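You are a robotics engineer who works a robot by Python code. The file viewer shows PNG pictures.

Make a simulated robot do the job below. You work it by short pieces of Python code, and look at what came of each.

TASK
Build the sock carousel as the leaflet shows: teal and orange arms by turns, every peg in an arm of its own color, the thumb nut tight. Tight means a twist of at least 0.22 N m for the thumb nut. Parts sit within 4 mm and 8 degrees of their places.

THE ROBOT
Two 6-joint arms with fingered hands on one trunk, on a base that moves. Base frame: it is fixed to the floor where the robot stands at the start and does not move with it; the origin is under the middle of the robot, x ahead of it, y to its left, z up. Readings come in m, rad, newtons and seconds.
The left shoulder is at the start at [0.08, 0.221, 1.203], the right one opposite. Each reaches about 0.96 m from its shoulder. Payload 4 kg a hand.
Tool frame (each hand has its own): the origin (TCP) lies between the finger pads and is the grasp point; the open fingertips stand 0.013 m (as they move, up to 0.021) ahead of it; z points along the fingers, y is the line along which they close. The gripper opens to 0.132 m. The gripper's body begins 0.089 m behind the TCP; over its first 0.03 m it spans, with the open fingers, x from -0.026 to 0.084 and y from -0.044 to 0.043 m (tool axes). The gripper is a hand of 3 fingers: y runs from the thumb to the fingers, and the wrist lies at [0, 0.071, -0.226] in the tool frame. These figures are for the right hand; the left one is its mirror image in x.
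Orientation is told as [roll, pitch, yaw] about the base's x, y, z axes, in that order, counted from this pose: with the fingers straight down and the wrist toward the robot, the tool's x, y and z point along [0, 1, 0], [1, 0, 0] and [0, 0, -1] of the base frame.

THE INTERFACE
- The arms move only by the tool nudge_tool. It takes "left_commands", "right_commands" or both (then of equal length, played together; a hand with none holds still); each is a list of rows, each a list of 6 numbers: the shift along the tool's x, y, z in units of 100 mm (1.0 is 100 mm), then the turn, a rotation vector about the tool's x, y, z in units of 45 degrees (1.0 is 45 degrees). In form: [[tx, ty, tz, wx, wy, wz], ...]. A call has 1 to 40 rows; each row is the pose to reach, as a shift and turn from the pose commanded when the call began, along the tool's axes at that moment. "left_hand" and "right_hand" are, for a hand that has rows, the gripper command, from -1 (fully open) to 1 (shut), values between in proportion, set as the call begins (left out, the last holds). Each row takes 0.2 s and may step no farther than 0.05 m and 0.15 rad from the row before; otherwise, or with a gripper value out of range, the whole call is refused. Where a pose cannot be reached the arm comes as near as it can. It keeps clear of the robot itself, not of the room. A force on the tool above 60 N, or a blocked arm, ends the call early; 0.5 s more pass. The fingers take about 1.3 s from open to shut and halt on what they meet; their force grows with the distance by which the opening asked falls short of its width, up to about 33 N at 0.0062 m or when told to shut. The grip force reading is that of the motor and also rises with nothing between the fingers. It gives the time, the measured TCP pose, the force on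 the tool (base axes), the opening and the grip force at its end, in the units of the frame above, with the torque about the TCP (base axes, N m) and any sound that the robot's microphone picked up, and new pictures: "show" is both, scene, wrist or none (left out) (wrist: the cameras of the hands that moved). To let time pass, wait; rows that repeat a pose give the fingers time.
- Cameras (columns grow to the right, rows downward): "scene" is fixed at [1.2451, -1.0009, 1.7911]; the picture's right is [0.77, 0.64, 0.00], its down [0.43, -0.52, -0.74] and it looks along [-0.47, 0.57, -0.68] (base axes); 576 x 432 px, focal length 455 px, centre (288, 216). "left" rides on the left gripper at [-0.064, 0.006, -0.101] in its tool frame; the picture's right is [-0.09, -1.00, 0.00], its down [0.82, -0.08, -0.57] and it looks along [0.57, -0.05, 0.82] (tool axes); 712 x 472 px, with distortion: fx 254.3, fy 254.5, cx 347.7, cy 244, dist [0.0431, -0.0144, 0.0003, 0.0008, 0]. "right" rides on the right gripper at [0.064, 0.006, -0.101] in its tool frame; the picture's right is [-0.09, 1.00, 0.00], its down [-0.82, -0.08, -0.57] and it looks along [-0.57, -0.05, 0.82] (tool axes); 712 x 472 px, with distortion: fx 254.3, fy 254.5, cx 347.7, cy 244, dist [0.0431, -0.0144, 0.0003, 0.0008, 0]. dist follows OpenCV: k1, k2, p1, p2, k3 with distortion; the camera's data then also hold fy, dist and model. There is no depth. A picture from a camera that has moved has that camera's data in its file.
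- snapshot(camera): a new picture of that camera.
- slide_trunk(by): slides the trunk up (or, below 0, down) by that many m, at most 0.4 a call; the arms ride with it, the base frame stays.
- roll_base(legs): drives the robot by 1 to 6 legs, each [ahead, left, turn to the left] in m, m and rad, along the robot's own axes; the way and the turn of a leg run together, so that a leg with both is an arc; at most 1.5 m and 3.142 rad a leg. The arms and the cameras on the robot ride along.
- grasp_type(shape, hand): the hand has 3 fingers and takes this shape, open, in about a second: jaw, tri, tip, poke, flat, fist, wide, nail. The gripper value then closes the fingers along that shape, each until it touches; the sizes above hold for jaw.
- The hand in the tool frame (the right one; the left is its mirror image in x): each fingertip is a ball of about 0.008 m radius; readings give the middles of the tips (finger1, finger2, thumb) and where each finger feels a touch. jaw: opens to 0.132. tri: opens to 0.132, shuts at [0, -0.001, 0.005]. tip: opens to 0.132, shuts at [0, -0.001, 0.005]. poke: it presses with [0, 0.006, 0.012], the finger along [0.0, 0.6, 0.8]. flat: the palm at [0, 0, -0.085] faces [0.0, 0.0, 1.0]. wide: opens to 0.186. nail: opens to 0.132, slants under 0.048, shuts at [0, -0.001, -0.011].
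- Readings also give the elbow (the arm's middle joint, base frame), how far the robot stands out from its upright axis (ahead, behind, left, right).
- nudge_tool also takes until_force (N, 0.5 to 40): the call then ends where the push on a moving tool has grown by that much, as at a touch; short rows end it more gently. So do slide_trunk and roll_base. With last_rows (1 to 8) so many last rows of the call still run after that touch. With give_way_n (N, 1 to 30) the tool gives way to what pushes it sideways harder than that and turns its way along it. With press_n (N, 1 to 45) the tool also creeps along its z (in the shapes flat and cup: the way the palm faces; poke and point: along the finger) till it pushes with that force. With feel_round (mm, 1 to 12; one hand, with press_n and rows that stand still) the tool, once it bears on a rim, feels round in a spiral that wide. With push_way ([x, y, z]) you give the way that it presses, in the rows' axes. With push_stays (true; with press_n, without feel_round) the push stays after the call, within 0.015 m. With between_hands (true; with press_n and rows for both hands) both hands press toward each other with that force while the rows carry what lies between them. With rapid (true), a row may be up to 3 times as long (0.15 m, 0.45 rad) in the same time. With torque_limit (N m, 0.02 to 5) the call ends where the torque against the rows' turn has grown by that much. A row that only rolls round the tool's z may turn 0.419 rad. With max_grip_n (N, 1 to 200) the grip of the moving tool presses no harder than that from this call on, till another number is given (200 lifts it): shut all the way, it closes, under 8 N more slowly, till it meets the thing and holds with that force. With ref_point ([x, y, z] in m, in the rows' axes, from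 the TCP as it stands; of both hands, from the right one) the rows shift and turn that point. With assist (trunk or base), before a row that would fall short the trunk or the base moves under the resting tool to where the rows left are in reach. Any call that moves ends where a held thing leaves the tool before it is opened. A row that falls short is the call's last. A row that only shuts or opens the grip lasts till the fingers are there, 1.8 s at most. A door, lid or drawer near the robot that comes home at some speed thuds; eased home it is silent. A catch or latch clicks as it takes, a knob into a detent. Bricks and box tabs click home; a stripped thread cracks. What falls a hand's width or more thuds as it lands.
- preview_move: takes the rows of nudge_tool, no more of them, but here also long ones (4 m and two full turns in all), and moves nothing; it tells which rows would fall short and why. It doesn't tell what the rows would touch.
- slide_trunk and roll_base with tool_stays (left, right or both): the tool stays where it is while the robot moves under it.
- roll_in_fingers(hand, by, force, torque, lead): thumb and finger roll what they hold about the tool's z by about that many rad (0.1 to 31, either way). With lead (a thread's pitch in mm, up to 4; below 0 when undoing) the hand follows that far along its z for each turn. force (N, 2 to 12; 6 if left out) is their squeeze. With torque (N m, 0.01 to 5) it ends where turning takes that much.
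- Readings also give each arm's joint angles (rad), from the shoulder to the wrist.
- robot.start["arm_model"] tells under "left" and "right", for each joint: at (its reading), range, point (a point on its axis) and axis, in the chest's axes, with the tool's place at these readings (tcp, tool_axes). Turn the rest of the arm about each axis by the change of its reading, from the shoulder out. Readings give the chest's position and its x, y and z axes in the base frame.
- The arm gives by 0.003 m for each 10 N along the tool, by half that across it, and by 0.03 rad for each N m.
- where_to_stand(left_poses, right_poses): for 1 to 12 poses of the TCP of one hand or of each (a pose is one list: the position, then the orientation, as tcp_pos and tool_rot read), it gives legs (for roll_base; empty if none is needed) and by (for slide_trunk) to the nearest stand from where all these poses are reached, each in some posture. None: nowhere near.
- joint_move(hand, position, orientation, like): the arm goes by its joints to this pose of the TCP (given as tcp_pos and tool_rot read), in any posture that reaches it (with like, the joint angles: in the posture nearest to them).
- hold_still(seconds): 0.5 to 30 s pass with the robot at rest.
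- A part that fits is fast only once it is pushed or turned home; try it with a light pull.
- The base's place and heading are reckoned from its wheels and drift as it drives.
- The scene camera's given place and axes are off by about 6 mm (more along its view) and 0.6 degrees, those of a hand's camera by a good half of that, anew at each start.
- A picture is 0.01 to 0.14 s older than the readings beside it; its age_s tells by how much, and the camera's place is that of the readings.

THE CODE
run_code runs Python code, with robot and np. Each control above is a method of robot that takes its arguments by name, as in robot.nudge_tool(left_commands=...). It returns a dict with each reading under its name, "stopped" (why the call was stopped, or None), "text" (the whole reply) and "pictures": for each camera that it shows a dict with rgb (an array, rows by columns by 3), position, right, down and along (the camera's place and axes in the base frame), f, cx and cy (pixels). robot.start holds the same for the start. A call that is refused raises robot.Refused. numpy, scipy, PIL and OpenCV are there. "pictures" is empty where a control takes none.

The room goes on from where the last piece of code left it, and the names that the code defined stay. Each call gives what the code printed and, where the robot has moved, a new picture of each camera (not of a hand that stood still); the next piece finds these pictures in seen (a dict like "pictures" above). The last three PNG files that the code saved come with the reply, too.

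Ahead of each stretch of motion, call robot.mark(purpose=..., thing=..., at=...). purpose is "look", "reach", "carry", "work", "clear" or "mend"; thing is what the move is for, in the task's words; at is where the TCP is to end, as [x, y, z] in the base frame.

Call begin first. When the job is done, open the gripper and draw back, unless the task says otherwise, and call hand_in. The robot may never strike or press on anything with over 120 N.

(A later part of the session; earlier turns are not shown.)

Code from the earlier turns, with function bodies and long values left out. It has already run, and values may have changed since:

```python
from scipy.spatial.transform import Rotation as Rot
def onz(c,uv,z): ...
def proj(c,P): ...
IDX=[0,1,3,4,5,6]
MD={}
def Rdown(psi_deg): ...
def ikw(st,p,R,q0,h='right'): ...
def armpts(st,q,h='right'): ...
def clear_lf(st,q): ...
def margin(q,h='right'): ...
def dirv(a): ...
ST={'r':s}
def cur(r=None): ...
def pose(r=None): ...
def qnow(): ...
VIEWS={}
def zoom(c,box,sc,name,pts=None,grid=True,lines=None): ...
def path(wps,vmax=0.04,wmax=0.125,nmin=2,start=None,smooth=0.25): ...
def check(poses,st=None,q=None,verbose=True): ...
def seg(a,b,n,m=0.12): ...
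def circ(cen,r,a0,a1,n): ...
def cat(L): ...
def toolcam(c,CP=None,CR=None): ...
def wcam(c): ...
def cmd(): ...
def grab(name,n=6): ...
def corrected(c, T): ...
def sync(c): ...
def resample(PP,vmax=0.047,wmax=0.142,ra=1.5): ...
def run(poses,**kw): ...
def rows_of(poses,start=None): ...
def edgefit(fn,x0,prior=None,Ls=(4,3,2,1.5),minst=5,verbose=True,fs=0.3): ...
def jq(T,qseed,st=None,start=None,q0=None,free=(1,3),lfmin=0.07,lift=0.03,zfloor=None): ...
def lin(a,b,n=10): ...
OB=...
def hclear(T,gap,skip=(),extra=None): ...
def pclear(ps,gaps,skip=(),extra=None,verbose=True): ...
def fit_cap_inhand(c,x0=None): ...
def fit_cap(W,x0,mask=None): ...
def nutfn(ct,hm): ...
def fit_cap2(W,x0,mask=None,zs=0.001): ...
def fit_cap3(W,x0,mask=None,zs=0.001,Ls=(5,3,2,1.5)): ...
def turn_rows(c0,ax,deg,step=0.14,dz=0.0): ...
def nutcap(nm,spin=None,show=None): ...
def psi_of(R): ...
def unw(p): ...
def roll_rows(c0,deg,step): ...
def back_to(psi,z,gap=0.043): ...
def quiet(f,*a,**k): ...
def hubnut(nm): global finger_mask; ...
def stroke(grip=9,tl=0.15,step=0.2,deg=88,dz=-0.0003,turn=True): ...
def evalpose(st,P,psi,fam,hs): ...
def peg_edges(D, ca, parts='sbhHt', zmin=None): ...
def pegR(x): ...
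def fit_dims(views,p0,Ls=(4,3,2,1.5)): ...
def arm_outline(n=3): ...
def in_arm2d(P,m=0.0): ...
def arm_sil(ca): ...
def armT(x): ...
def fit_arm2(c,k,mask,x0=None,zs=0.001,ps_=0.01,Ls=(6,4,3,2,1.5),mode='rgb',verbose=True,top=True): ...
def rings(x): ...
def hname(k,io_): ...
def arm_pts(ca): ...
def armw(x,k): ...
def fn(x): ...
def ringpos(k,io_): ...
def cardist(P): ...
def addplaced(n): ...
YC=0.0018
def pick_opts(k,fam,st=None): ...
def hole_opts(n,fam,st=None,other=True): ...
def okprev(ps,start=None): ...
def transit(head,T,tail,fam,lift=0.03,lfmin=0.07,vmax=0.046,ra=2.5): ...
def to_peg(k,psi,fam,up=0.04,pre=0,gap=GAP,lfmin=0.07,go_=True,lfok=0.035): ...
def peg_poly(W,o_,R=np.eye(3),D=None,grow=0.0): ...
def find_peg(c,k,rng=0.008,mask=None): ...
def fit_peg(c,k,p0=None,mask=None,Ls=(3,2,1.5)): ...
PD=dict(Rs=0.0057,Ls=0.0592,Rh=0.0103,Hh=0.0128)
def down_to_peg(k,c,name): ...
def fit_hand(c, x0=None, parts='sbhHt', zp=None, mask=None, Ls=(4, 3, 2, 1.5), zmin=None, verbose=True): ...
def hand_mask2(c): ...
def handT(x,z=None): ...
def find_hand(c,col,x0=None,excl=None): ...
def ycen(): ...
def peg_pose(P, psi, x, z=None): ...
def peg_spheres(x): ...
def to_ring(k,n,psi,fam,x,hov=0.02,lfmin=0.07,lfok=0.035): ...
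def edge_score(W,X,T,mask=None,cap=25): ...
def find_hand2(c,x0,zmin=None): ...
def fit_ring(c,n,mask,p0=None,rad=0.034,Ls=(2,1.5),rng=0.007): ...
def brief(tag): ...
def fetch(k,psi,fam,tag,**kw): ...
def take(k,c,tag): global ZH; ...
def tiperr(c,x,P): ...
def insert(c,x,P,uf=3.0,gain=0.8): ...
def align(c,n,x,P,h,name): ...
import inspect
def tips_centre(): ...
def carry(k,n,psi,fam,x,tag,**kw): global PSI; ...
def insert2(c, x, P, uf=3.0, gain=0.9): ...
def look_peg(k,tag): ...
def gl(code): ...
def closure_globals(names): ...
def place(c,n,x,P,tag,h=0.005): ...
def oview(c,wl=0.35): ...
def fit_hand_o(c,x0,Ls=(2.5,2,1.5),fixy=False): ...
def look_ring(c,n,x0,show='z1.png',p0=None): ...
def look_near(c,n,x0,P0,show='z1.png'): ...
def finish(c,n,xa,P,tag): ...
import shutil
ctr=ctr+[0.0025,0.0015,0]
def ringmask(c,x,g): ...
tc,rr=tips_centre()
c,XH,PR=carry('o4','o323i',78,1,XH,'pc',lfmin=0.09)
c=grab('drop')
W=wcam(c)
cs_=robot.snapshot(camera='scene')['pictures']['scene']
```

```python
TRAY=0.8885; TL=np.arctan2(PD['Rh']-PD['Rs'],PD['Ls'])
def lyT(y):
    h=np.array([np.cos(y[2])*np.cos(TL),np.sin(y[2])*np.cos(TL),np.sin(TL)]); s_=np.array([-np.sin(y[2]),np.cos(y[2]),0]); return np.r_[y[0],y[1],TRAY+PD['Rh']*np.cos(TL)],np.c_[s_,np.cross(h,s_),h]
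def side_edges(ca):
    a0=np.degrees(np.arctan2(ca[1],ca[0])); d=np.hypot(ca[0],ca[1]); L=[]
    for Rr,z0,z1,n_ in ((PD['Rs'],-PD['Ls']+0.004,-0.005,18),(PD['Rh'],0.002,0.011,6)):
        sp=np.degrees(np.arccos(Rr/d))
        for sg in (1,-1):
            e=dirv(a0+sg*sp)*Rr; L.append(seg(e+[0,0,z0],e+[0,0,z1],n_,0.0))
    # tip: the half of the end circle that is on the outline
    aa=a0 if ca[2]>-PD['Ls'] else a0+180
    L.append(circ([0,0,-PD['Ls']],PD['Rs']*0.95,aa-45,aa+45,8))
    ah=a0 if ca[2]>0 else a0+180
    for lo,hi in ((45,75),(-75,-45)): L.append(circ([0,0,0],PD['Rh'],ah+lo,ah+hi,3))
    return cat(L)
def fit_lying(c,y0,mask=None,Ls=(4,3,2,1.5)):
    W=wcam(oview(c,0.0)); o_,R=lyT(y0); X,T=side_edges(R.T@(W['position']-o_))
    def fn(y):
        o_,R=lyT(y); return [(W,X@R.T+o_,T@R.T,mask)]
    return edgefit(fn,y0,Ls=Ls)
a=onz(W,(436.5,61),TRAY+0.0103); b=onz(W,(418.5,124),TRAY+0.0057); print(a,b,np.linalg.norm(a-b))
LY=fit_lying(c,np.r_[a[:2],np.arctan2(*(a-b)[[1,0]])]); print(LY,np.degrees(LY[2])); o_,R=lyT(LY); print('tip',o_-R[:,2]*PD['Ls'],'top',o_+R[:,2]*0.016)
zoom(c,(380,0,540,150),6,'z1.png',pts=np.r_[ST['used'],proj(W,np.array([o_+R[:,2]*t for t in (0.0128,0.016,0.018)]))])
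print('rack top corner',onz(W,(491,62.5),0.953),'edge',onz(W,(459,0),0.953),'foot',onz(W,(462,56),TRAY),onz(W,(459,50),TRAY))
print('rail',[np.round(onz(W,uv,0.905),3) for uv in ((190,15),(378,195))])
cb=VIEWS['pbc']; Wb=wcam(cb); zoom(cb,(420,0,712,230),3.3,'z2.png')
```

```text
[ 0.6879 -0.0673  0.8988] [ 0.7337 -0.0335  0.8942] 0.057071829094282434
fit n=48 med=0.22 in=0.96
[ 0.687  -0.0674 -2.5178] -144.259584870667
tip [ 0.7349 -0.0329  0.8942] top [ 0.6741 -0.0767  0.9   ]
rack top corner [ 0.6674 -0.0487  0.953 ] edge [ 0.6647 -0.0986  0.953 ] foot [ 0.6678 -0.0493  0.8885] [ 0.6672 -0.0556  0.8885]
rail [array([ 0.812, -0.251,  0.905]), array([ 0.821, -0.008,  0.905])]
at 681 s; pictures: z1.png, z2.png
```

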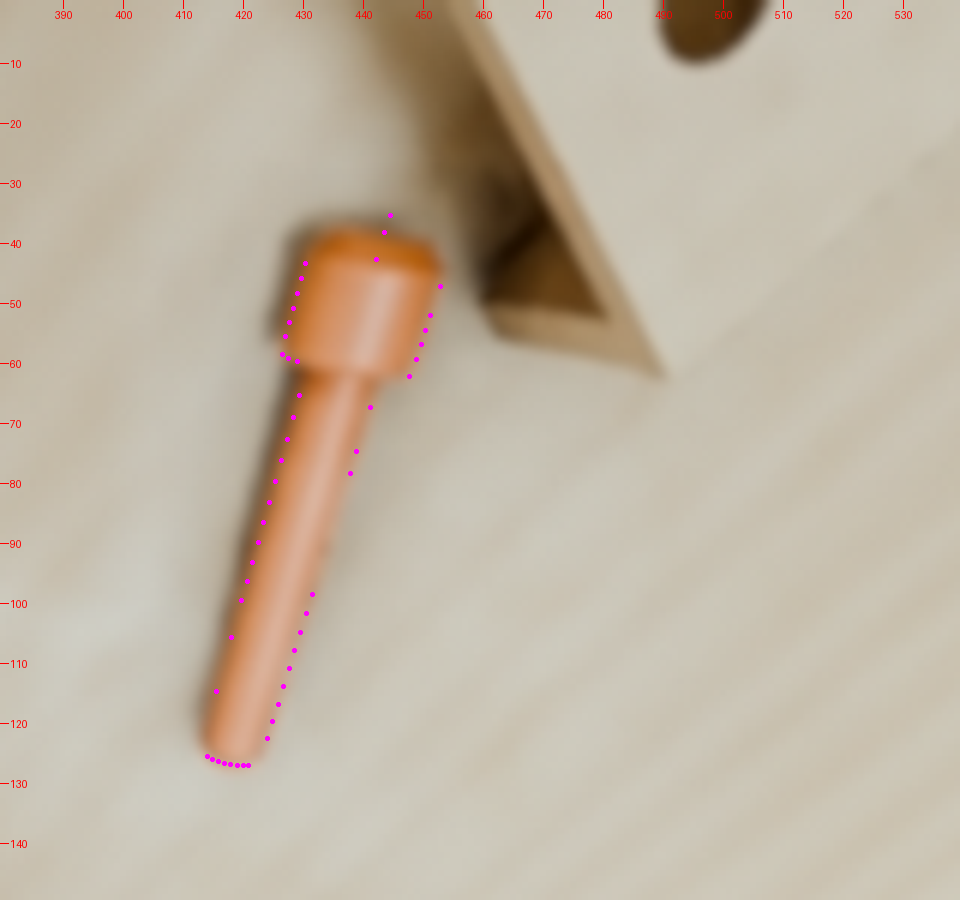

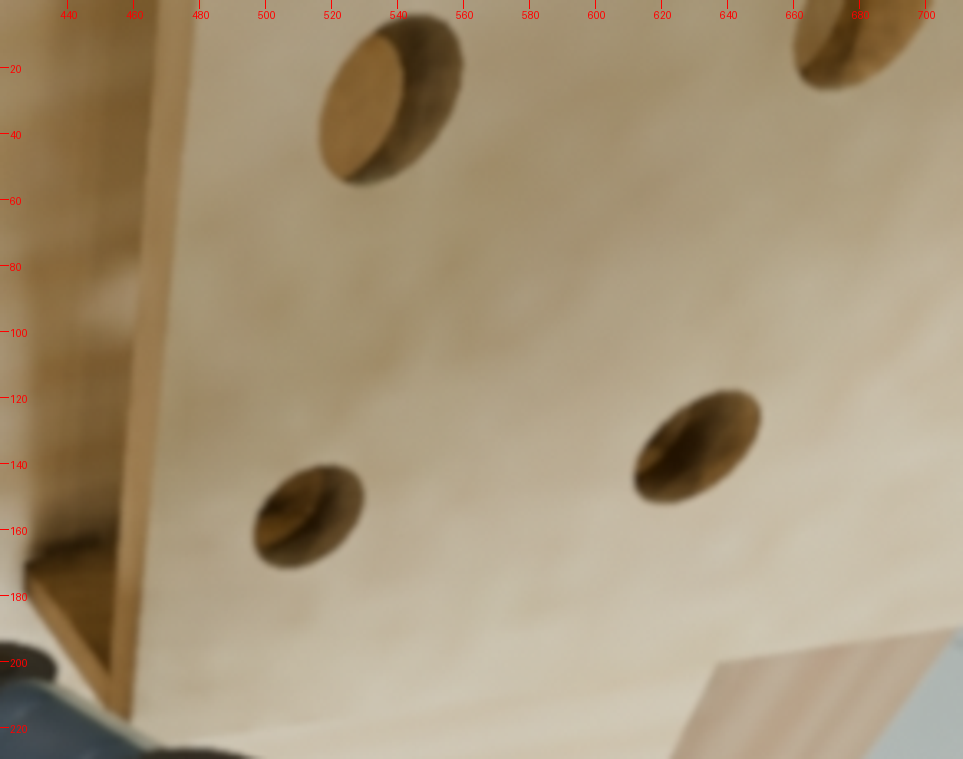

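```python
for uv in ((513,156),(631,135),(537.5,30)): print(uv,onz(Wb,uv,0.953).round(4))
print('dia',np.linalg.norm(onz(Wb,(496.3,160),0.953)-onz(Wb,(529.5,151),0.953)),np.linalg.norm(onz(Wb,(519,140),0.953)-onz(Wb,(507,171.5),0.953)))
print(MD['right'].keys())
print([j['range'] for j in robot.start['arm_model']['right']['joints']] if 'joints' in robot.start['arm_model']['right'] else robot.start['arm_model']['right'])
```

```text
(513, 156) [ 0.6449 -0.0793  0.953 ]
(631, 135) [ 0.6003 -0.0768  0.953 ]
(537.5, 30) [ 0.6428 -0.121   0.953 ]
dia 0.01303174036298639 0.013155305230135882
dict_keys(['at', 'ax', 'pt', 'tcp', 'R', 'rg'])
{'at': [0.03543, 1.40569, 0.0, 2.25863, 0.02409, 1.92283, -0.01885], 'range': [[-1.8675, 1.8675], [-1.15192, 2.16421], [0.0, 0.0], [0.03491, 2.56563], [-2.86234, 2.86234], [-2.00713, 2.00713], [-3.00197, 3.00197]], 'point': [[0.0762, -0.2221, 0.1037], [0.0765, -0.222, 0.0001], [0.1875, -0.2259, -0.018], [0.4525, -0.2353, -0.023], [0.4304, -0.2347, 0.0907], [0.3138, -0.2308, 0.2919], [0.269, -0.2307, 0.2381]], 'axis': [[0.0029, 0.001, -1.0], [-0.0354, -0.9994, -0.0011], [0.0, 0.0, 0.0], [-0.0354, -0.9994, -0.0011], [-0.5015, 0.0168, 0.865], [-0.0145, -0.9998, 0.011], [-0.6391, 0.0008, -0.7691]], 'slides': [False, False, False, False, False, False, False], 'tcp': [0.2441, -0.2305, 0.066], 'tool_axes': [[0.0, 1.0, 0.001], [1.0, 0.0, 0.0048], [0.0048, 0.001, -1.0]]}
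at 681 s; pictures: none, as the robot has not moved
```

```python
ex_=np.array([0.6003-0.6449,-0.0768+0.0793]); ey_=np.array([0.6428-0.6449,-0.121+0.0793])
RH={(i,j):np.r_[np.array([0.6449,-0.0793])+i*ex_+j*ey_,0.953] for i in range(3) for j in range(4)}
ctr=ctr-[0.001,0.0005,0]
SG=0.024
def Rlevel(phi):
    z=dirv(phi); x=np.array([0,0,1.]); return np.c_[x,np.cross(z,x),z]
def armclear(st,q,skip=()):
    X=armpts(st,q)[:-3]; d={k:(f(X)-0.06).min() for k,f in OB.items() if k not in skip and k!='leaf'}; d['leaf']=clear_lf(st,q); return min(d.items(),key=lambda kv:kv[1])
st=cur(); o_,Rp=lyT(LY); psiL=np.degrees(LY[2])-90+360; GP=o_-Rp[:,2]*SG; GP[2]=TRAY+0.0135
qp,e=ikw(st,GP,Rdown(psiL),qnow()); print('pick',psiL,qp[IDX].round(2),e,margin(qp),hclear((GP,Rdown(psiL)),0.022,skip=('tray','table'))[:2])
rng=np.random.default_rng(0); rg=MD['right']['rg']; SOL=[]
for key in ((0,0),(0,3),(2,0),(2,3),(0,1)):
    for phi in range(-180,180,15):
        R=Rlevel(phi); p=RH[key]+[0,0,PD['Ls']-SG-0.009]
        hc=hclear((p,R),0.035)[0]; found=[]
        for t in range(10):
            q0=np.array([qp[0],0.5,0,1.3,rng.uniform(-2.6,2.6),rng.uniform(-1.9,1.9),rng.uniform(-2.8,2.8)]); q,e=ikw(st,p,R,q0)
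            if e<3e-4 and margin(q)>0.1 and not any(np.abs(q-f_).max()<0.05 for f_ in found): found.append(q)
        for q in found:
            ac=armclear(st,q)
            if ac[1]>0.02 and hc[1]>0.0: SOL.append((np.abs(q-qp).max(),key,phi,q,ac,hc))
for d,key,phi,q,ac,hc in sorted(SOL,key=lambda s_:s_[0])[:45]: print(key,phi,'dq %.2f'%d,q[IDX].round(2),'m %.2f'%margin(q),ac[0],'%.0f'%(ac[1]*1e3),hc[0],'%.0f'%(hc[1]*1e3))
```

```text
pick 125.740415129333 [-0.05  0.65  0.71 -0.68 -1.53 -1.29] 2.0952818657795832e-05 0.47225726190470896 [('rack', np.float64(0.007457110852047165)), ('leaf', np.float64(0.3820063311543494))]
(2, 0) 0 dq 1.32 [-0.58 -0.16  1.38 -2.01 -0.72 -2.59] m 0.41 rack 30 rack 4
(2, 3) -15 dq 1.38 [-0.58 -0.33  1.52 -1.85 -0.96 -2.67] m 0.33 rack 30 rack 5
(2, 0) -15 dq 1.43 [-0.65 -0.01  1.22 -1.8  -1.01 -2.72] m 0.28 rack 30 rack 5
(2, 0) -30 dq 1.43 [-0.66  0.18  1.   -1.7  -1.27 -2.73] m 0.28 rack 24 rack 5
(2, 3) -30 dq 1.47 [-0.61 -0.17  1.39 -1.7  -1.22 -2.77] m 0.24 rack 24 rack 5
(2, 3) 0 dq 1.54 [-0.43 -0.46  1.6  -2.22 -0.64 -2.38] m 0.62 rack 29 rack 5
(2, 0) 15 dq 1.91 [-0.41 -0.28  1.48 -2.59 -0.42 -2.08] m 0.27 rack 22 rack 2
(2, 3) 0 dq 2.18 [-0.43 -0.46  1.6   0.92  0.64  0.76] m 0.69 rack 29 rack 5
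(2, 0) 0 dq 2.25 [-0.57 -0.16  1.38  1.14  0.72  0.55] m 0.99 rack 30 rack 4
(2, 0) 15 dq 2.36 [-0.41 -0.28  1.48  0.55  0.42  1.06] m 0.88 rack 22 rack 2
(2, 3) -15 dq 2.50 [-0.58 -0.33  1.52  1.29  0.96  0.47] m 0.82 rack 30 rack 5
(2, 0) -15 dq 2.55 [-0.65 -0.01  1.23  1.34  1.01  0.42] m 0.99 rack 30 rack 5
(2, 3) -30 dq 2.76 [-0.61 -0.18  1.39  1.44  1.22  0.38] m 0.78 rack 24 rack 5
(2, 0) -30 dq 2.80 [-0.66  0.18  1.    1.44  1.27  0.42] m 0.74 rack 24 rack 5
(2, 3) 15 dq 3.09 [-0.08 -0.54  1.64 -0.26  0.48  1.8 ] m 0.62 rack 23 rack 5
at 681 s; pictures: none, as the robot has not moved
```

```python
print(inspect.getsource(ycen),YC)
def pickpose(y,up=0.0):
    o_,Rp=lyT(y); h=Rp[:,2]; yv=dirv(np.degrees(y[2])-90); R=np.c_[h,yv,np.cross(h,yv)]
    return o_-h*SG-R@[0,0.001,0.0047]+[0,0,0.001+up],R
GPk=pickpose(LY); print(GPk[0],GPk[1].round(3),psi_of(GPk[1]))
tdir=-GPk[1][:,0]*[1,1,0]
HV=(GPk[0]+0.010*tdir+[0,0,0.028],GPk[1])
ps=resample([cmd()]+lin(cmd(),(HV[0]+0.02*tdir+[0,0,0.05],HV[1]))+lin((HV[0]+0.02*tdir+[0,0,0.05],HV[1]),HV),vmax=0.035,ra=2.5)
pclear(ps,(0.0,0.024)); check(ps); print('final',hclear(GPk,0.024)[:3])
# preview of the level pose from the pick pose
phi=-12; TLv=(RH[(2,0)]+[0,0,PD['Ls']-SG-0.009],Rlevel(phi))
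qp,e=ikw(cur(),*GPk,qnow()); ql,e=ikw(cur(),*TLv,np.array([-0.65,-0.01,0,1.22,-1.8,-1.01,-2.72])); print(ql[IDX].round(2),e)
up1=(GPk[0]+[0,0,0.11],GPk[1]); TLh=(TLv[0]+[0,0,0.07],TLv[1])
PP,qs=jq(TLh,ql,start=up1,q0=qp,lift=0.02)
test=resample([cmd()]+ps+lin(HV,GPk)+lin(GPk,up1)+PP+lin(TLh,TLv),vmax=0.09,wmax=0.2,ra=0.01); print(len(test))
print(robot.preview_move(right_commands=rows_of(test))['text'][:600])
pclear(test,(0.012,)); q=qnow(); out=[]
for T in test: q,e=ikw(cur(),*T,q); a=armclear(cur(),q); out.append('%s%.0f'%(a[0],a[1]*1e3))
print(out,q[IDX].round(2))
```

```text
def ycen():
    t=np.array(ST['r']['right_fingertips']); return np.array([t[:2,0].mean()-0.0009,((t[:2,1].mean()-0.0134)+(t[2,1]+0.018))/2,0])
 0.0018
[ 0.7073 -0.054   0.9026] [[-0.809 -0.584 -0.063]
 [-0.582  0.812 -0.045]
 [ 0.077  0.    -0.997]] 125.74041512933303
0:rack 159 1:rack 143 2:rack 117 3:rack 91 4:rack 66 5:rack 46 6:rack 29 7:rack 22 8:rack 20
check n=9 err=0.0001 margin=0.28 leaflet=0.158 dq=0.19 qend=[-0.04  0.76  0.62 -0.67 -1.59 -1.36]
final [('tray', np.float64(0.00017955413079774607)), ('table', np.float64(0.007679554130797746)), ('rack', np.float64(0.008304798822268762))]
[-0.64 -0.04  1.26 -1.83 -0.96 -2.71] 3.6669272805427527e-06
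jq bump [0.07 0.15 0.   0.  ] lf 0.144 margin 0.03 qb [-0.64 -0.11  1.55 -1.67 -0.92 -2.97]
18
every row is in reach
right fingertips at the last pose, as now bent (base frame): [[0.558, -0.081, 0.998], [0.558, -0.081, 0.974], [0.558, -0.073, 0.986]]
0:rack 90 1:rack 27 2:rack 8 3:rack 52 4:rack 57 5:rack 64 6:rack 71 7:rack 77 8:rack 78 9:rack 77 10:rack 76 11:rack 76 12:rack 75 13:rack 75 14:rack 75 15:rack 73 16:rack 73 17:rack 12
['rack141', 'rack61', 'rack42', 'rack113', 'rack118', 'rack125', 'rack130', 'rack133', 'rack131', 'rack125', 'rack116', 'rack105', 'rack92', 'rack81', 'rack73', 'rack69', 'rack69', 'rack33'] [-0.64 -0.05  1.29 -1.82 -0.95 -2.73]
at 681 s; pictures: scene
```

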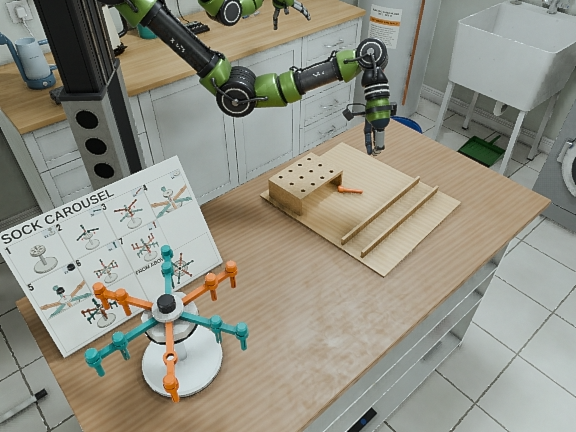

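```python
assert okprev(ps)
robot.mark(purpose='mend',thing='fallen orange peg',at=[float(v) for v in GPk[0]])
quiet(run,ps,gap=0.024); brief('hover')
c=grab('ly1'); sync(c); y=fit_lying(c,LY,mask=hand_mask2(c)); print(y,((y-LY)*1e3).round(1)); zoom(c,(280,110,430,280),6,'z1.png',pts=ST['used'])
print(ST['r']['right_fingertips'])
```

```text
hover t=683.6 [0.7156, -0.0491, 0.9335] psi 126 F [0.2, 0.3, 0.8] grip 0.2 gap 0.0239 stop  []
sync [-1.7 -0.9 -1.4]
fit n=55 med=0.17 in=0.95
[ 0.6851 -0.0683 -2.5179] [-1.9 -0.9 -0.1]
[[0.0117, 0.0205, 0.0052], [-0.0122, 0.02, 0.0054], [0.0008, -0.0203, 0.0041]]
at 684 s; pictures: scene, right, z1.png
```

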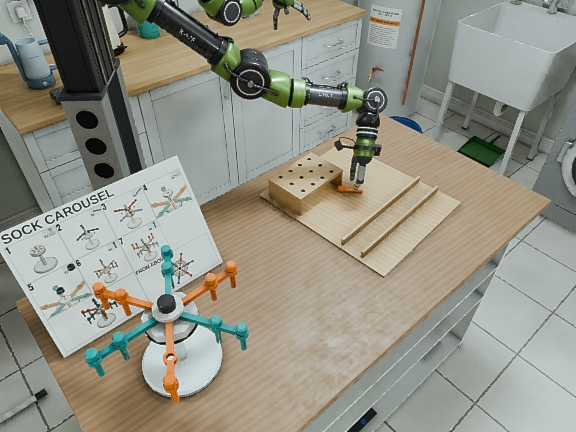

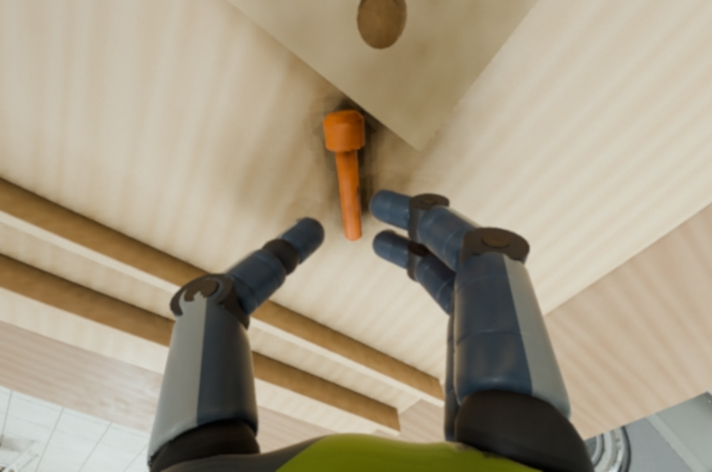

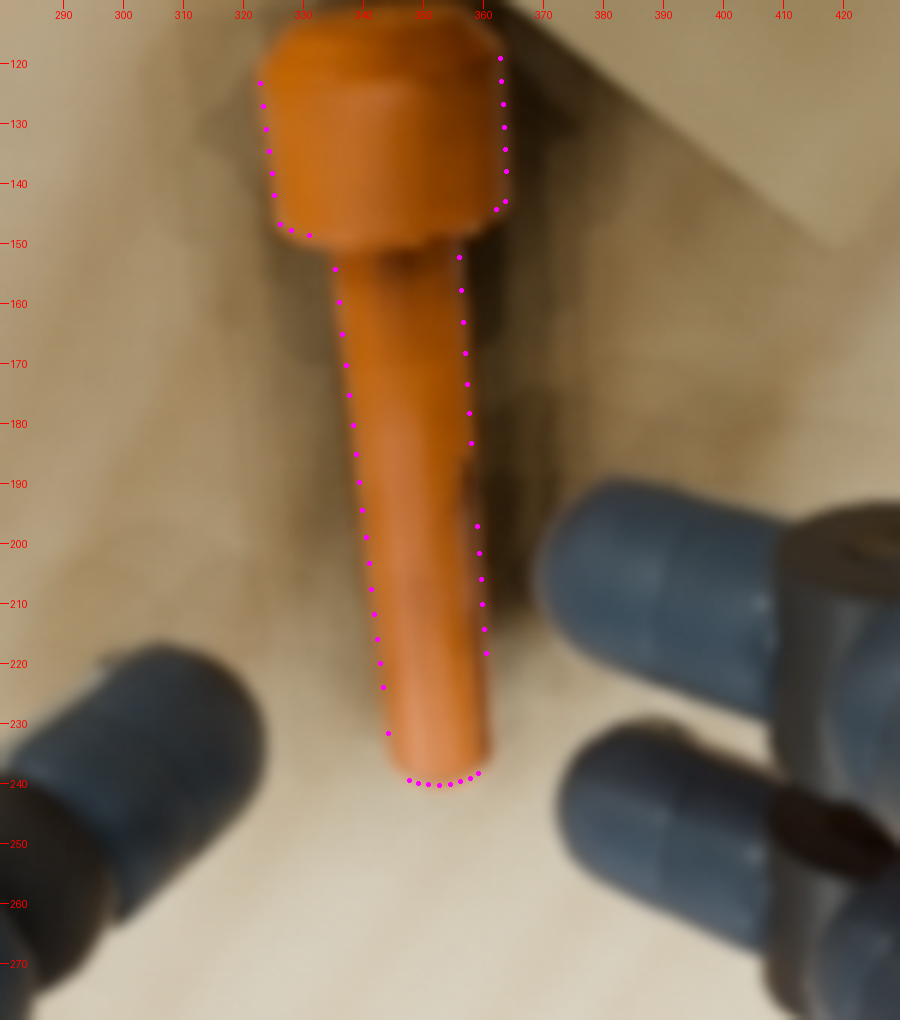

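```python
LY=y; print('rack corner',onz(wcam(c),(418,151),0.953).round(4))
Tg=corrected(c,pickpose(LY)); c0=cmd()
ps=path([(Tg[0]+0.001*tdir+[0,0,0.012],Tg[1]),(Tg[0]+[0,0,0.003],Tg[1])],vmax=0.006,start=c0)+[(Tg[0]+[0,0,z_],Tg[1]) for z_ in (0.0015,0,-0.0012,-0.0024)]
pclear(ps,(0.024,),skip=('tray','table')); assert okprev(ps)
quiet(run,ps,until_force=2.0); brief('down'); print(ST['r'].get('right_touch'),cmd()[0],Tg[0])
c=grab('ly2'); y=fit_lying(c,LY,mask=hand_mask2(c)); o_,Rp=lyT(y); print(((y-LY)*1e3).round(1),'underside in tool',(c['tcp'][1].T@(o_-c['tcp'][0])*1e3).round(1),'axis',(c['tcp'][1].T@Rp[:,2]).round(3)); zoom(c,(280,130,430,300),6,'z1.png',pts=ST['used'])
```

```text
rack corner [ 0.6666 -0.0493  0.953 ]
0:rack 18 1:rack 16 2:rack 13 3:rack 11 4:rack 8 5:rack 7 6:rack 6 7:rack 6 8:rack 6 9:rack 6 10:rack 6 11:rack 6
down t=686.5 [0.7049, -0.0536, 0.904] psi 126 F [0.0, 0.2, 0.5] grip 0.1 gap 0.024 stop stopped in row 12 (right hand): the forc []
[None, [-0.0163, 0.0195, 0.0135], None] [ 0.7054 -0.0549  0.904 ] [ 0.7054 -0.0549  0.9026]
fit n=54 med=0.17 in=0.85
[ 0.3  0.7 -0.8] underside in tool [23.1  1.5  7.1] axis [1.    0.005 0.002]
at 687 s; pictures: scene, right, z1.png
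```

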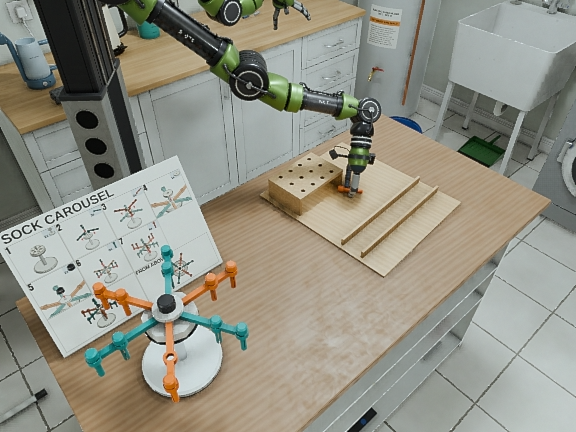

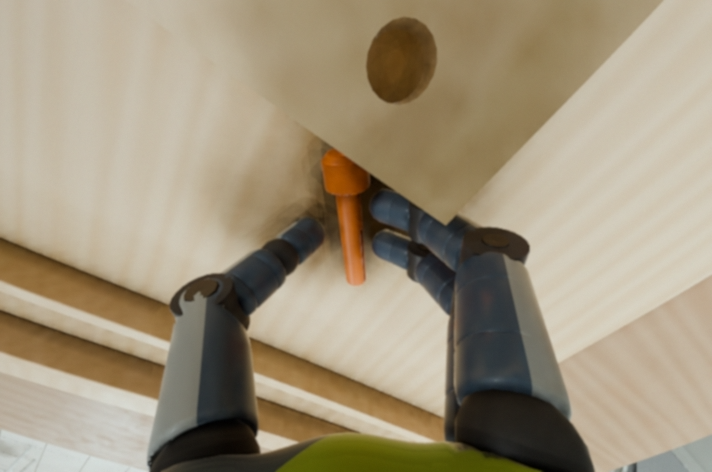

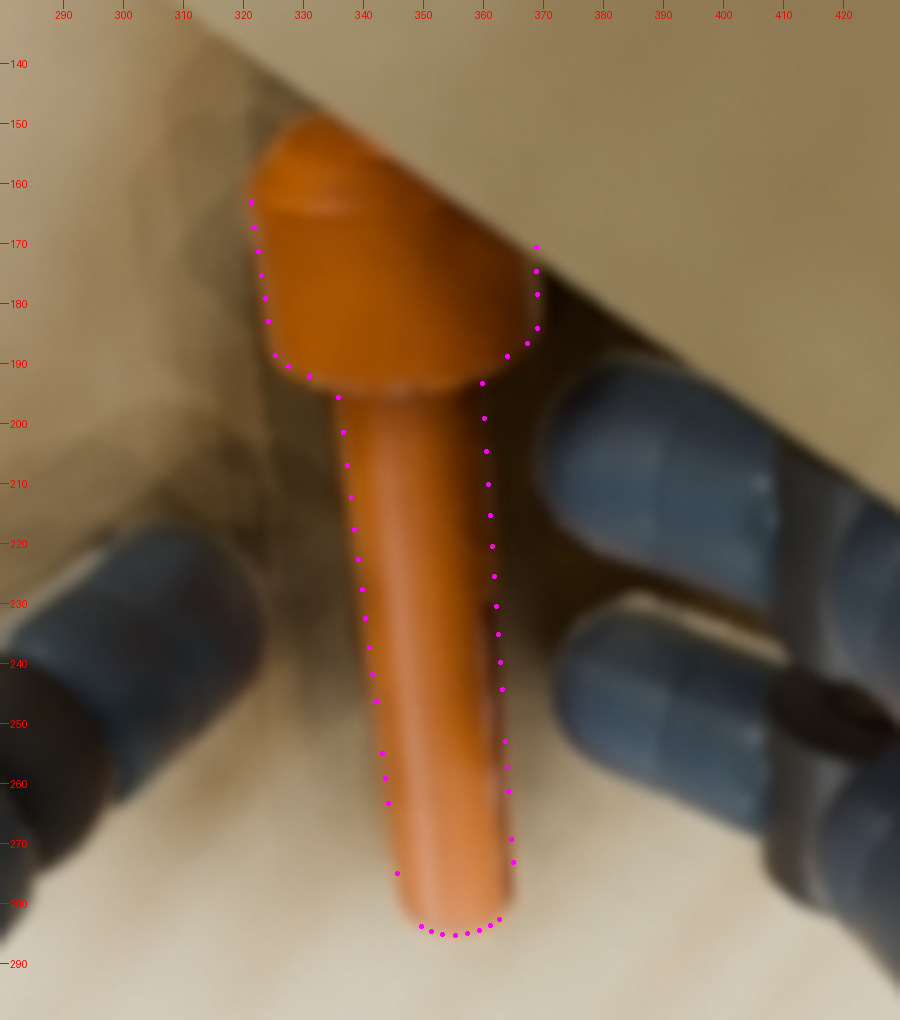

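```python
r=quiet(run,[cmd()]*2,hand=1,max_grip_n=7); brief('grip'); print(r['right_fingertips'],r.get('right_touch'))
c=grab('ly3')
def sideT(x): # head underside centre in the tool, axis turned about tool z and y
    h=np.array([1,x[3],x[4]]); h/=np.linalg.norm(h); a=np.cross([0,0,1.],h); a/=np.linalg.norm(a); return np.array(x[:3]),np.c_[a,np.cross(h,a),h]
def fit_side(c,x0,w=(0.002,0.001,0.0005,0.03,0.02),Ls=(3,2,1.5),mask=None):
    ct=toolcam(oview(c,0.0)); hm=hand_mask2(c) if mask is None else mask; o_,R=sideT(x0); X,T=side_edges(R.T@(ct['position']-o_)); x0=np.array(x0)
    def fn(x):
        o_,R=sideT(x); return [(ct,X@R.T+o_,T@R.T,hm)]
    return edgefit(fn,x0,Ls=Ls,prior=lambda x:0.3*(x-x0)/w)
XS=fit_side(c,[0.0245,0.001,0.005,0,0]); print(XS.round(4)); zoom(c,(280,130,430,300),6,'z1.png',pts=ST['used'])
```

```text
grip t=687.9 [0.7047, -0.0535, 0.9041] psi 126 F [0.2, 0.9, 1.7] grip 6.7 gap 0.0081 stop  []
[[0.0115, 0.011, 0.0046], [-0.0112, 0.0122, 0.0054], [-0.0005, -0.0124, 0.004]] [[0.0107, 0.0046, 0.0078], [-0.0127, 0.0075, 0.0084], [-0.0004, -0.0059, 0.0059]]
Traceback (most recent call last):
  File "code245", line 10, in <module>
    XS=fit_side(c,[0.0245,0.001,0.005,0,0]); print(XS.round(4)); zoom(c,(280,130,430,300),6,'z1.png',pts=ST['used'])
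  File "code245", line 6, in fit_side
    ct=toolcam(oview(c,0.0)); hm=hand_mask2(c) if mask is None else mask; o_,R=sideT(x0); X,T=side_edges(R.T@(ct['position']-o_)); x0=np.array(x0)
                                                                               ~~~~~^^^^
  File "code245", line 4, in sideT
    h=np.array([1,x[3],x[4]]); h/=np.linalg.norm(h); a=np.cross([0,0,1.],h); a/=np.linalg.norm(a); return np.array(x[:3]),np.c_[a,np.cross(h,a),h]
                               ^^^^^^^^^^^^^^^^^^^^
numpy._core._exceptions._UFuncOutputCastingError: Cannot cast ufunc 'divide' output from dtype('float64') to dtype('int64') with casting rule 'same_kind'
at 688 s; pictures: scene, right
```

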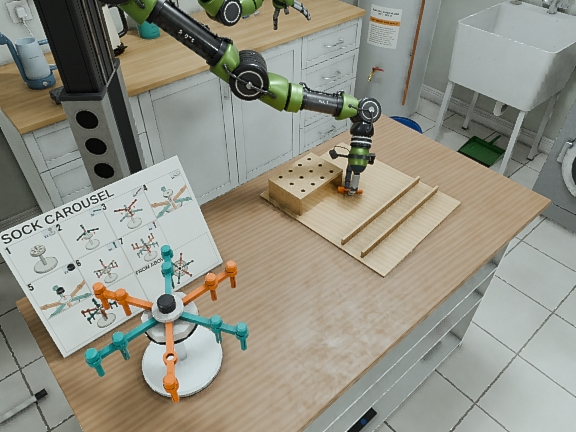

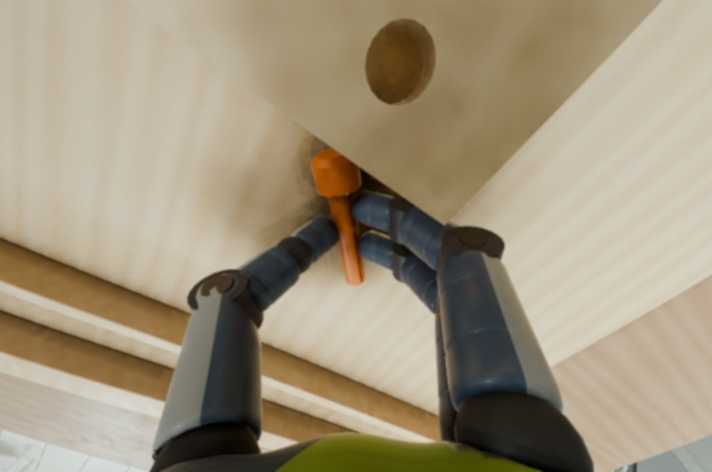

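```python
def sideT(x):
    h=np.array([1.,x[3],x[4]]); h/=np.linalg.norm(h); a=np.cross([0,0,1.],h); a/=np.linalg.norm(a); return np.array(x[:3],float),np.c_[a,np.cross(h,a),h]
for nm in ('ly1','ly2','ly3'):
    cc=VIEWS[nm]; o_,Rp=lyT(LY); p_=cc['tcp'][1].T@(o_-cc['tcp'][0]); h_=cc['tcp'][1].T@Rp[:,2]
    x=fit_side(cc,np.r_[p_,h_[1:]],w=(0.01,0.01,0.01,0.2,0.01),Ls=(5,4,3,2,1.5)); print(nm,'model',(p_*1e3).round(1),'fit',(x[:3]*1e3).round(1),x[3:].round(3))
XS=x; zoom(c,(280,130,430,300),6,'z1.png',pts=ST['used'])
for i in range(3): print(robot.snapshot(camera='right').get('right_touch'))
```

```text
fit n=57 med=0.13 in=0.98
ly1 model [33.5  1.3 38.2] fit [32.5  1.3 39.9] [0.005 0.005]
fit n=53 med=0.16 in=0.87
ly2 model [23.8  1.1  7.1] fit [22.8  1.5  7.4] [0.005 0.   ]
fit n=37 med=0.16 in=0.97
ly3 model [23.8  1.1  7.1] fit [22.6 -2.5  7.5] [-0.055 -0.003]
None
None
None
at 688 s; pictures: z1.png
```

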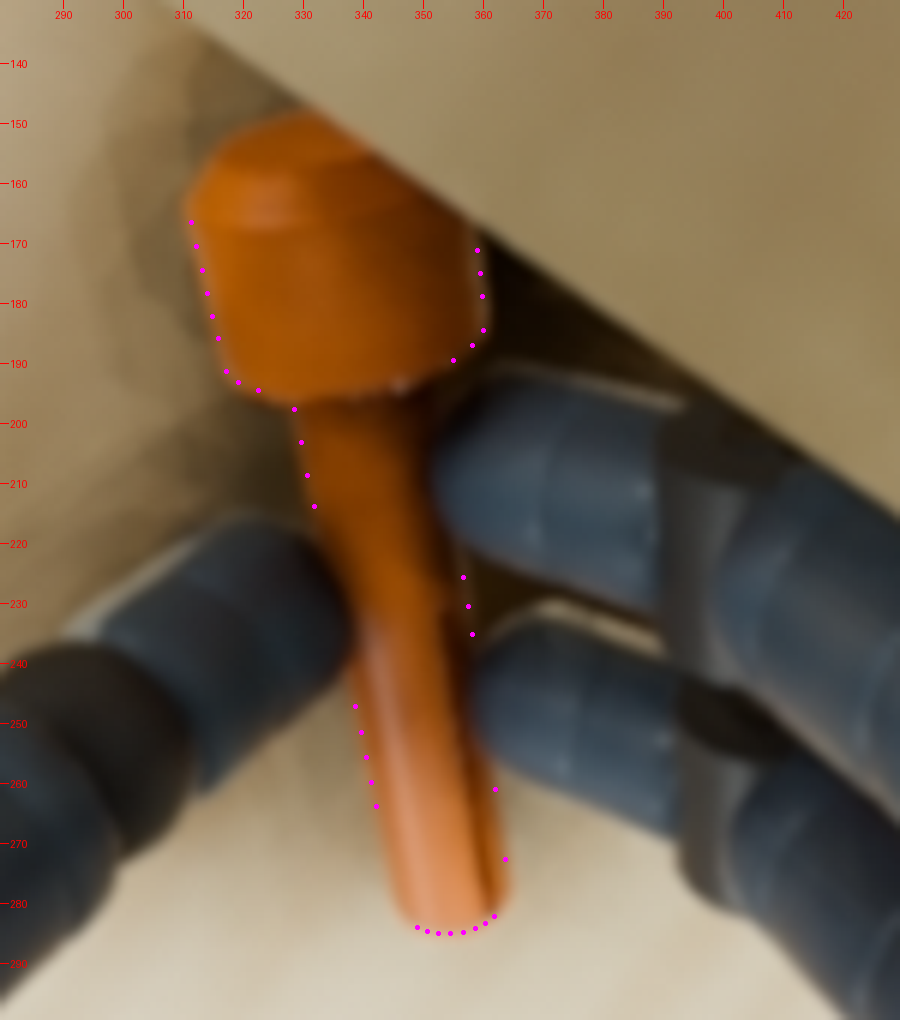

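```python
c0=cmd(); ps=[(c0[0]+tdir*a_+[0,0,z_],c0[1]) for a_,z_ in ((0,0.003),(0.001,0.009),(0.003,0.017),(0.006,0.025),(0.008,0.030))]
r=quiet(run,ps,max_grip_n=10); brief('lift'); print(r['right_fingertips'],r.get('right_touch'))
c=grab('ly4'); x=fit_side(c,XS,w=(0.01,0.01,0.01,0.2,0.03),Ls=(5,4,3,2,1.5)); print((x[:3]*1e3).round(1),x[3:].round(3)); zoom(c,(280,130,430,300),6,'z1.png',pts=ST['used'])
```

```text
lift t=689.3 [0.7124, -0.05, 0.9347] psi 126 F [-1.2, 0.4, -0.2] grip 10.4 gap 0.0084 stop  []
[[0.0115, 0.011, 0.0046], [-0.0112, 0.0122, 0.0054], [0.0004, -0.0127, 0.003]] [[0.0111, 0.0042, 0.0064], [-0.0118, 0.0064, 0.0052], [0.0002, -0.0063, 0.0049]]
fit n=38 med=0.19 in=0.97
[22.4 -2.4  7.3] [-0.057 -0.005]
at 689 s; pictures: scene, right, z1.png
```

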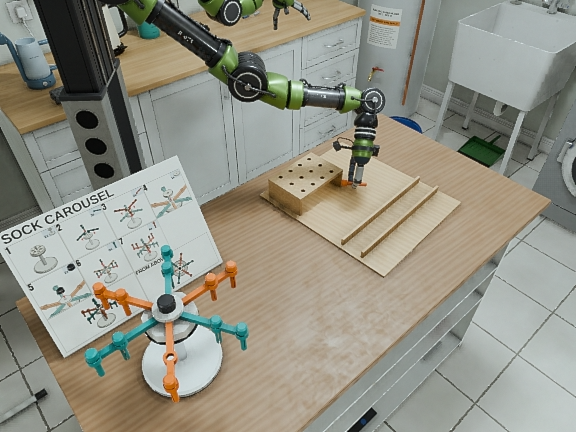

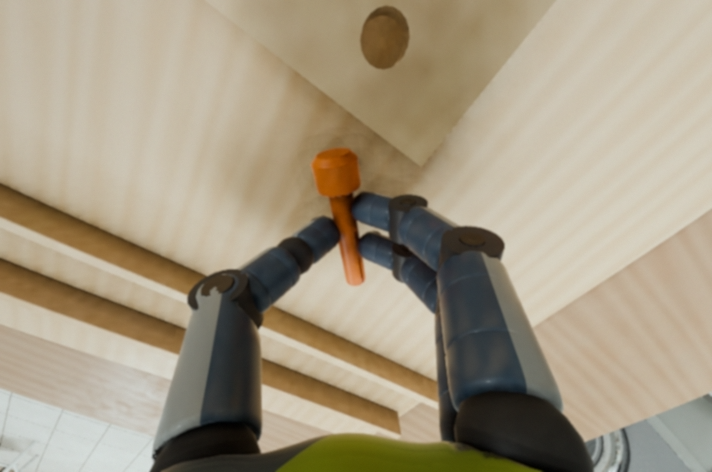

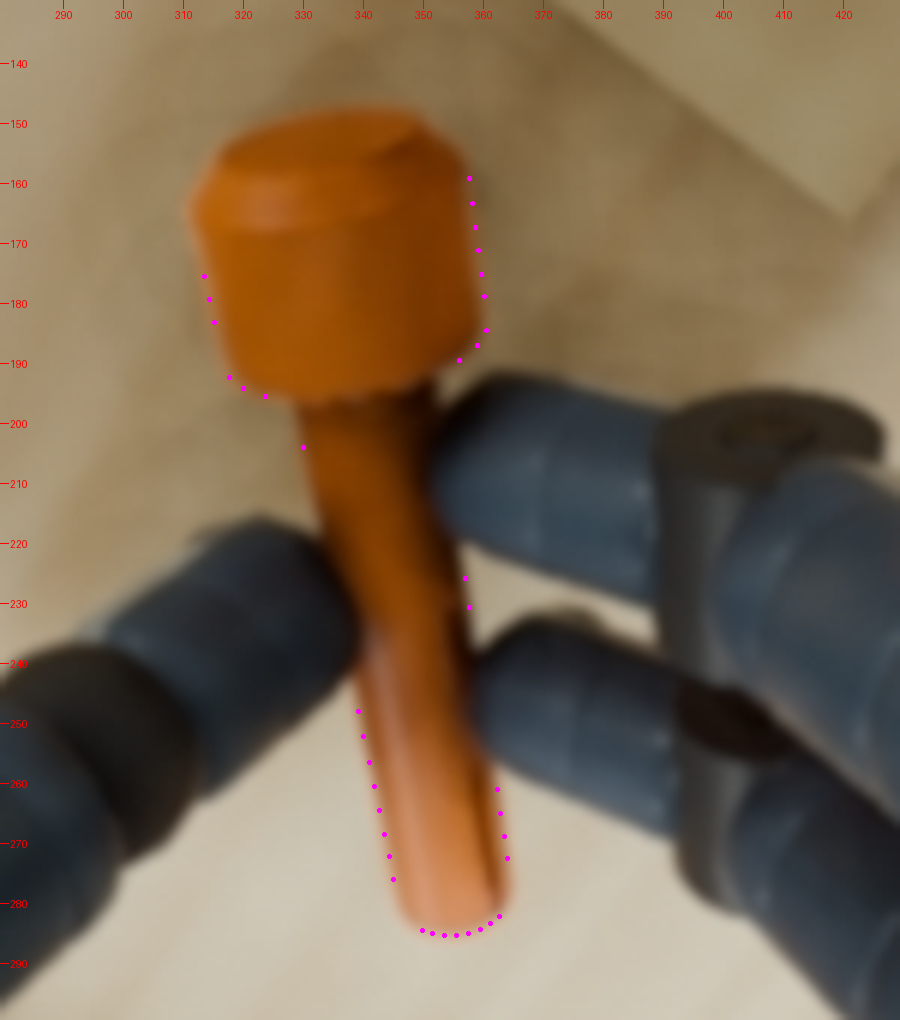

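```python
XS=np.r_[0.0228,-0.0024,0.0067,-0.057,-0.004]
def side_pose(P,phi,x):
    o_,Rp=sideT(x); h=Rp[:,2]; ax=np.cross(h,[1,0,0]); Rf=Rot.from_rotvec(ax/np.linalg.norm(ax)*np.arcsin(np.linalg.norm(ax))).as_matrix()
    R=Rlevel(phi)@Rf; return np.array(P)-R@(o_-h*PD['Ls']),R
def side_tip(c,x):
    o_,Rp=sideT(x); return c['tcp'][0]+c['tcp'][1]@(o_-Rp[:,2]*PD['Ls']),(c['tcp'][1]@Rp[:,2])[:2]
o_,Rp=sideT(XS); exs=np.array([np.r_[o_+Rp[:,2]*t,0.006] for t in np.linspace(-0.053,0,6)]+[np.r_[o_+Rp[:,2]*0.008,0.013]])
qseed=np.array([-0.6,-0.1,0,1.35,-1.95,-0.8,-2.65]); HP=RH[(2,0)]
for phi in (-15,-10,-5,0,5):
    o=[]
    for h_ in (-0.009,0.015,0.04):
        q,e=ikw(cur(),*side_pose(HP+[0,0,h_],phi,XS),qseed); o.append('%s m%.2f'%(q[IDX].round(2),margin(q)))
    print(phi,o, hclear(side_pose(HP+[0,0,-0.009],phi,XS),0.03)[0])
PHI=-4; T=side_pose(HP+[0,0,0.015],PHI,XS); T2=(T[0]+[0,0,0.025],T[1]); c0=cmd(); up1=(c0[0]+0.005*tdir+[0,0,0.075],c0[1])
q,e=ikw(cur(),*up1,qnow()); PP,qs=jq(T2,qseed,start=up1,q0=q,lift=0.035)
PP=lin(c0,up1)+PP[:-1]+lin(T2,T)+[T]
fine=resample(PP,vmax=0.004,wmax=0.0125,ra=0.01); Pf=np.array([c0[0]]+[p for p,R in fine]); Ps=Pf.copy()
for i in range(len(Pf)):
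    w=min(5,i,len(Pf)-1-i); Ps[i]=Pf[i-w:i+w+1].mean(0)
ps=resample([c0]+[(Ps[i+1],fine[i][1]) for i in range(len(fine))],vmax=0.035,wmax=0.11,ra=3)
cl=pclear(ps,(0.012,),extra=exs); em,mm,lf,q=check(ps); q=qnow(); out=[]
for T_ in ps: q,e=ikw(cur(),*T_,q); out.append(armclear(cur(),q))
print(min(out,key=lambda kv:kv[1]),okprev(ps))
```

```text
-15 ['[-0.67 -0.    1.21 -1.83 -1.05 -2.65] m0.35', '[-0.67 -0.03  1.32 -1.79 -1.03 -2.74] m0.26', '[-0.67 -0.06  1.43 -1.74 -1.01 -2.83] m0.17'] ('rack', np.float64(0.004609669863583641))
-10 ['[-0.65 -0.06  1.28 -1.88 -0.95 -2.63] m0.38', '[-0.65 -0.09  1.38 -1.83 -0.93 -2.72] m0.28', '[-0.65 -0.11  1.48 -1.77 -0.91 -2.81] m0.19'] ('rack', np.float64(0.004274170135155067))
-5 ['[-0.63 -0.11  1.33 -1.95 -0.86 -2.58] m0.42', '[-0.63 -0.14  1.43 -1.89 -0.83 -2.68] m0.32', '[-0.63 -0.17  1.53 -1.82 -0.81 -2.78] m0.22'] ('rack', np.float64(0.004187372890140706))
0 ['[-0.6  -0.16  1.38 -2.04 -0.76 -2.52] m0.49', '[-0.6  -0.19  1.48 -1.96 -0.73 -2.62] m0.39', '[-0.6  -0.22  1.58 -1.88 -0.7  -2.72] m0.28'] ('rack', np.float64(0.0038583676795049624))
5 ['[-0.55 -0.21  1.42 -2.16 -0.65 -2.42] m0.59', '[-0.55 -0.24  1.52 -2.07 -0.62 -2.52] m0.48', '[-0.55 -0.26  1.62 -1.98 -0.58 -2.64] m0.36'] ('rack', np.float64(0.0030882925193081705))
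jq bump [0.08 0.17 0.01 0.  ] lf 0.144 margin 0.20 qb [-0.62 -0.18  1.54 -1.83 -0.79 -2.77]
0:rack 9 1:rack 10 2:rack 24 3:rack 46 4:rack 52 5:rack 58 6:rack 64 7:rack 71 8:rack 77 9:rack 81 10:rack 84 11:rack 85 12:rack 86 13:rack 87 14:rack 84 15:rack 81 16:rack 79 17:rack 76 18:rack 74 19:rack 71 20:rack 66 21:rack 62 22:rack 59 23:rack 55 24:rack 52 25:rack 49 26:rack 46 27:rack 43 28:rack 37 29:rack 21 30:rack 15
check n=31 err=0.0001 margin=0.22 leaflet=0.144 dq=0.10 qend=[-0.62 -0.15  1.44 -1.9  -0.81 -2.67]
('rack', np.float64(0.045085404730153794)) True
at 689 s; pictures: scene
```

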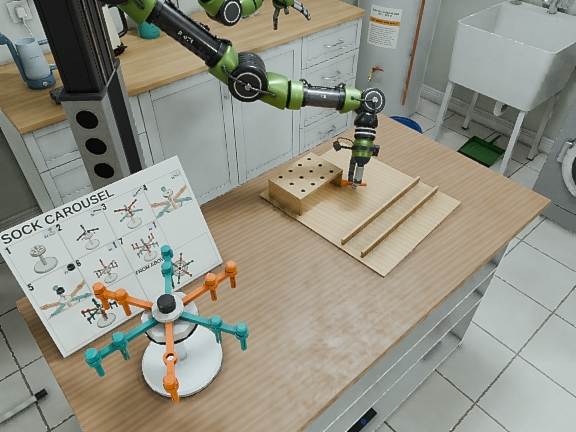

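```python
robot.mark(purpose='mend',thing='fallen orange peg, stood upright in the rack',at=[float(v) for v in T[0]-[0,0,0.024]])
r=quiet(run,ps); brief('level'); print(r['right_fingertips'],r.get('right_touch')); assert not r['stopped']
c=grab('lv1'); sync(c); x=fit_side(c,XS,w=(0.003,0.01,0.001,0.2,0.02),Ls=(4,3,2,1.5)); print((x[:3]*1e3).round(1),x[3:].round(3)); U1=ST['used']
W=wcam(c); zoom(c,(200,180,520,440),3.2,'z1.png',pts=np.r_[U1,proj(W,np.array(list(RH.values())))]); print(side_tip(c,x),HP)
```

```text
level t=696.7 [0.5485, -0.0752, 1.004] psi -94 F [-0.4, 0.8, 0.1] grip 10.3 gap 0.0078 stop  []
[[0.0118, 0.0104, 0.0056], [-0.0122, 0.0109, 0.0053], [-0.0004, -0.0135, 0.0046]] [[0.0112, 0.0049, 0.007], [-0.0119, 0.0043, 0.0063], [-0.0004, -0.0055, 0.0052]]
sync [-0.3 -0.   0.4]
fit n=42 med=0.18 in=0.95
[23.  -2.4  7.2] [-0.047 -0.001]
(array([ 0.5556, -0.0737,  0.9686]), array([ 0.007 , -0.0118])) [ 0.5557 -0.0743  0.953 ]
at 697 s; pictures: scene, right, z1.png
```

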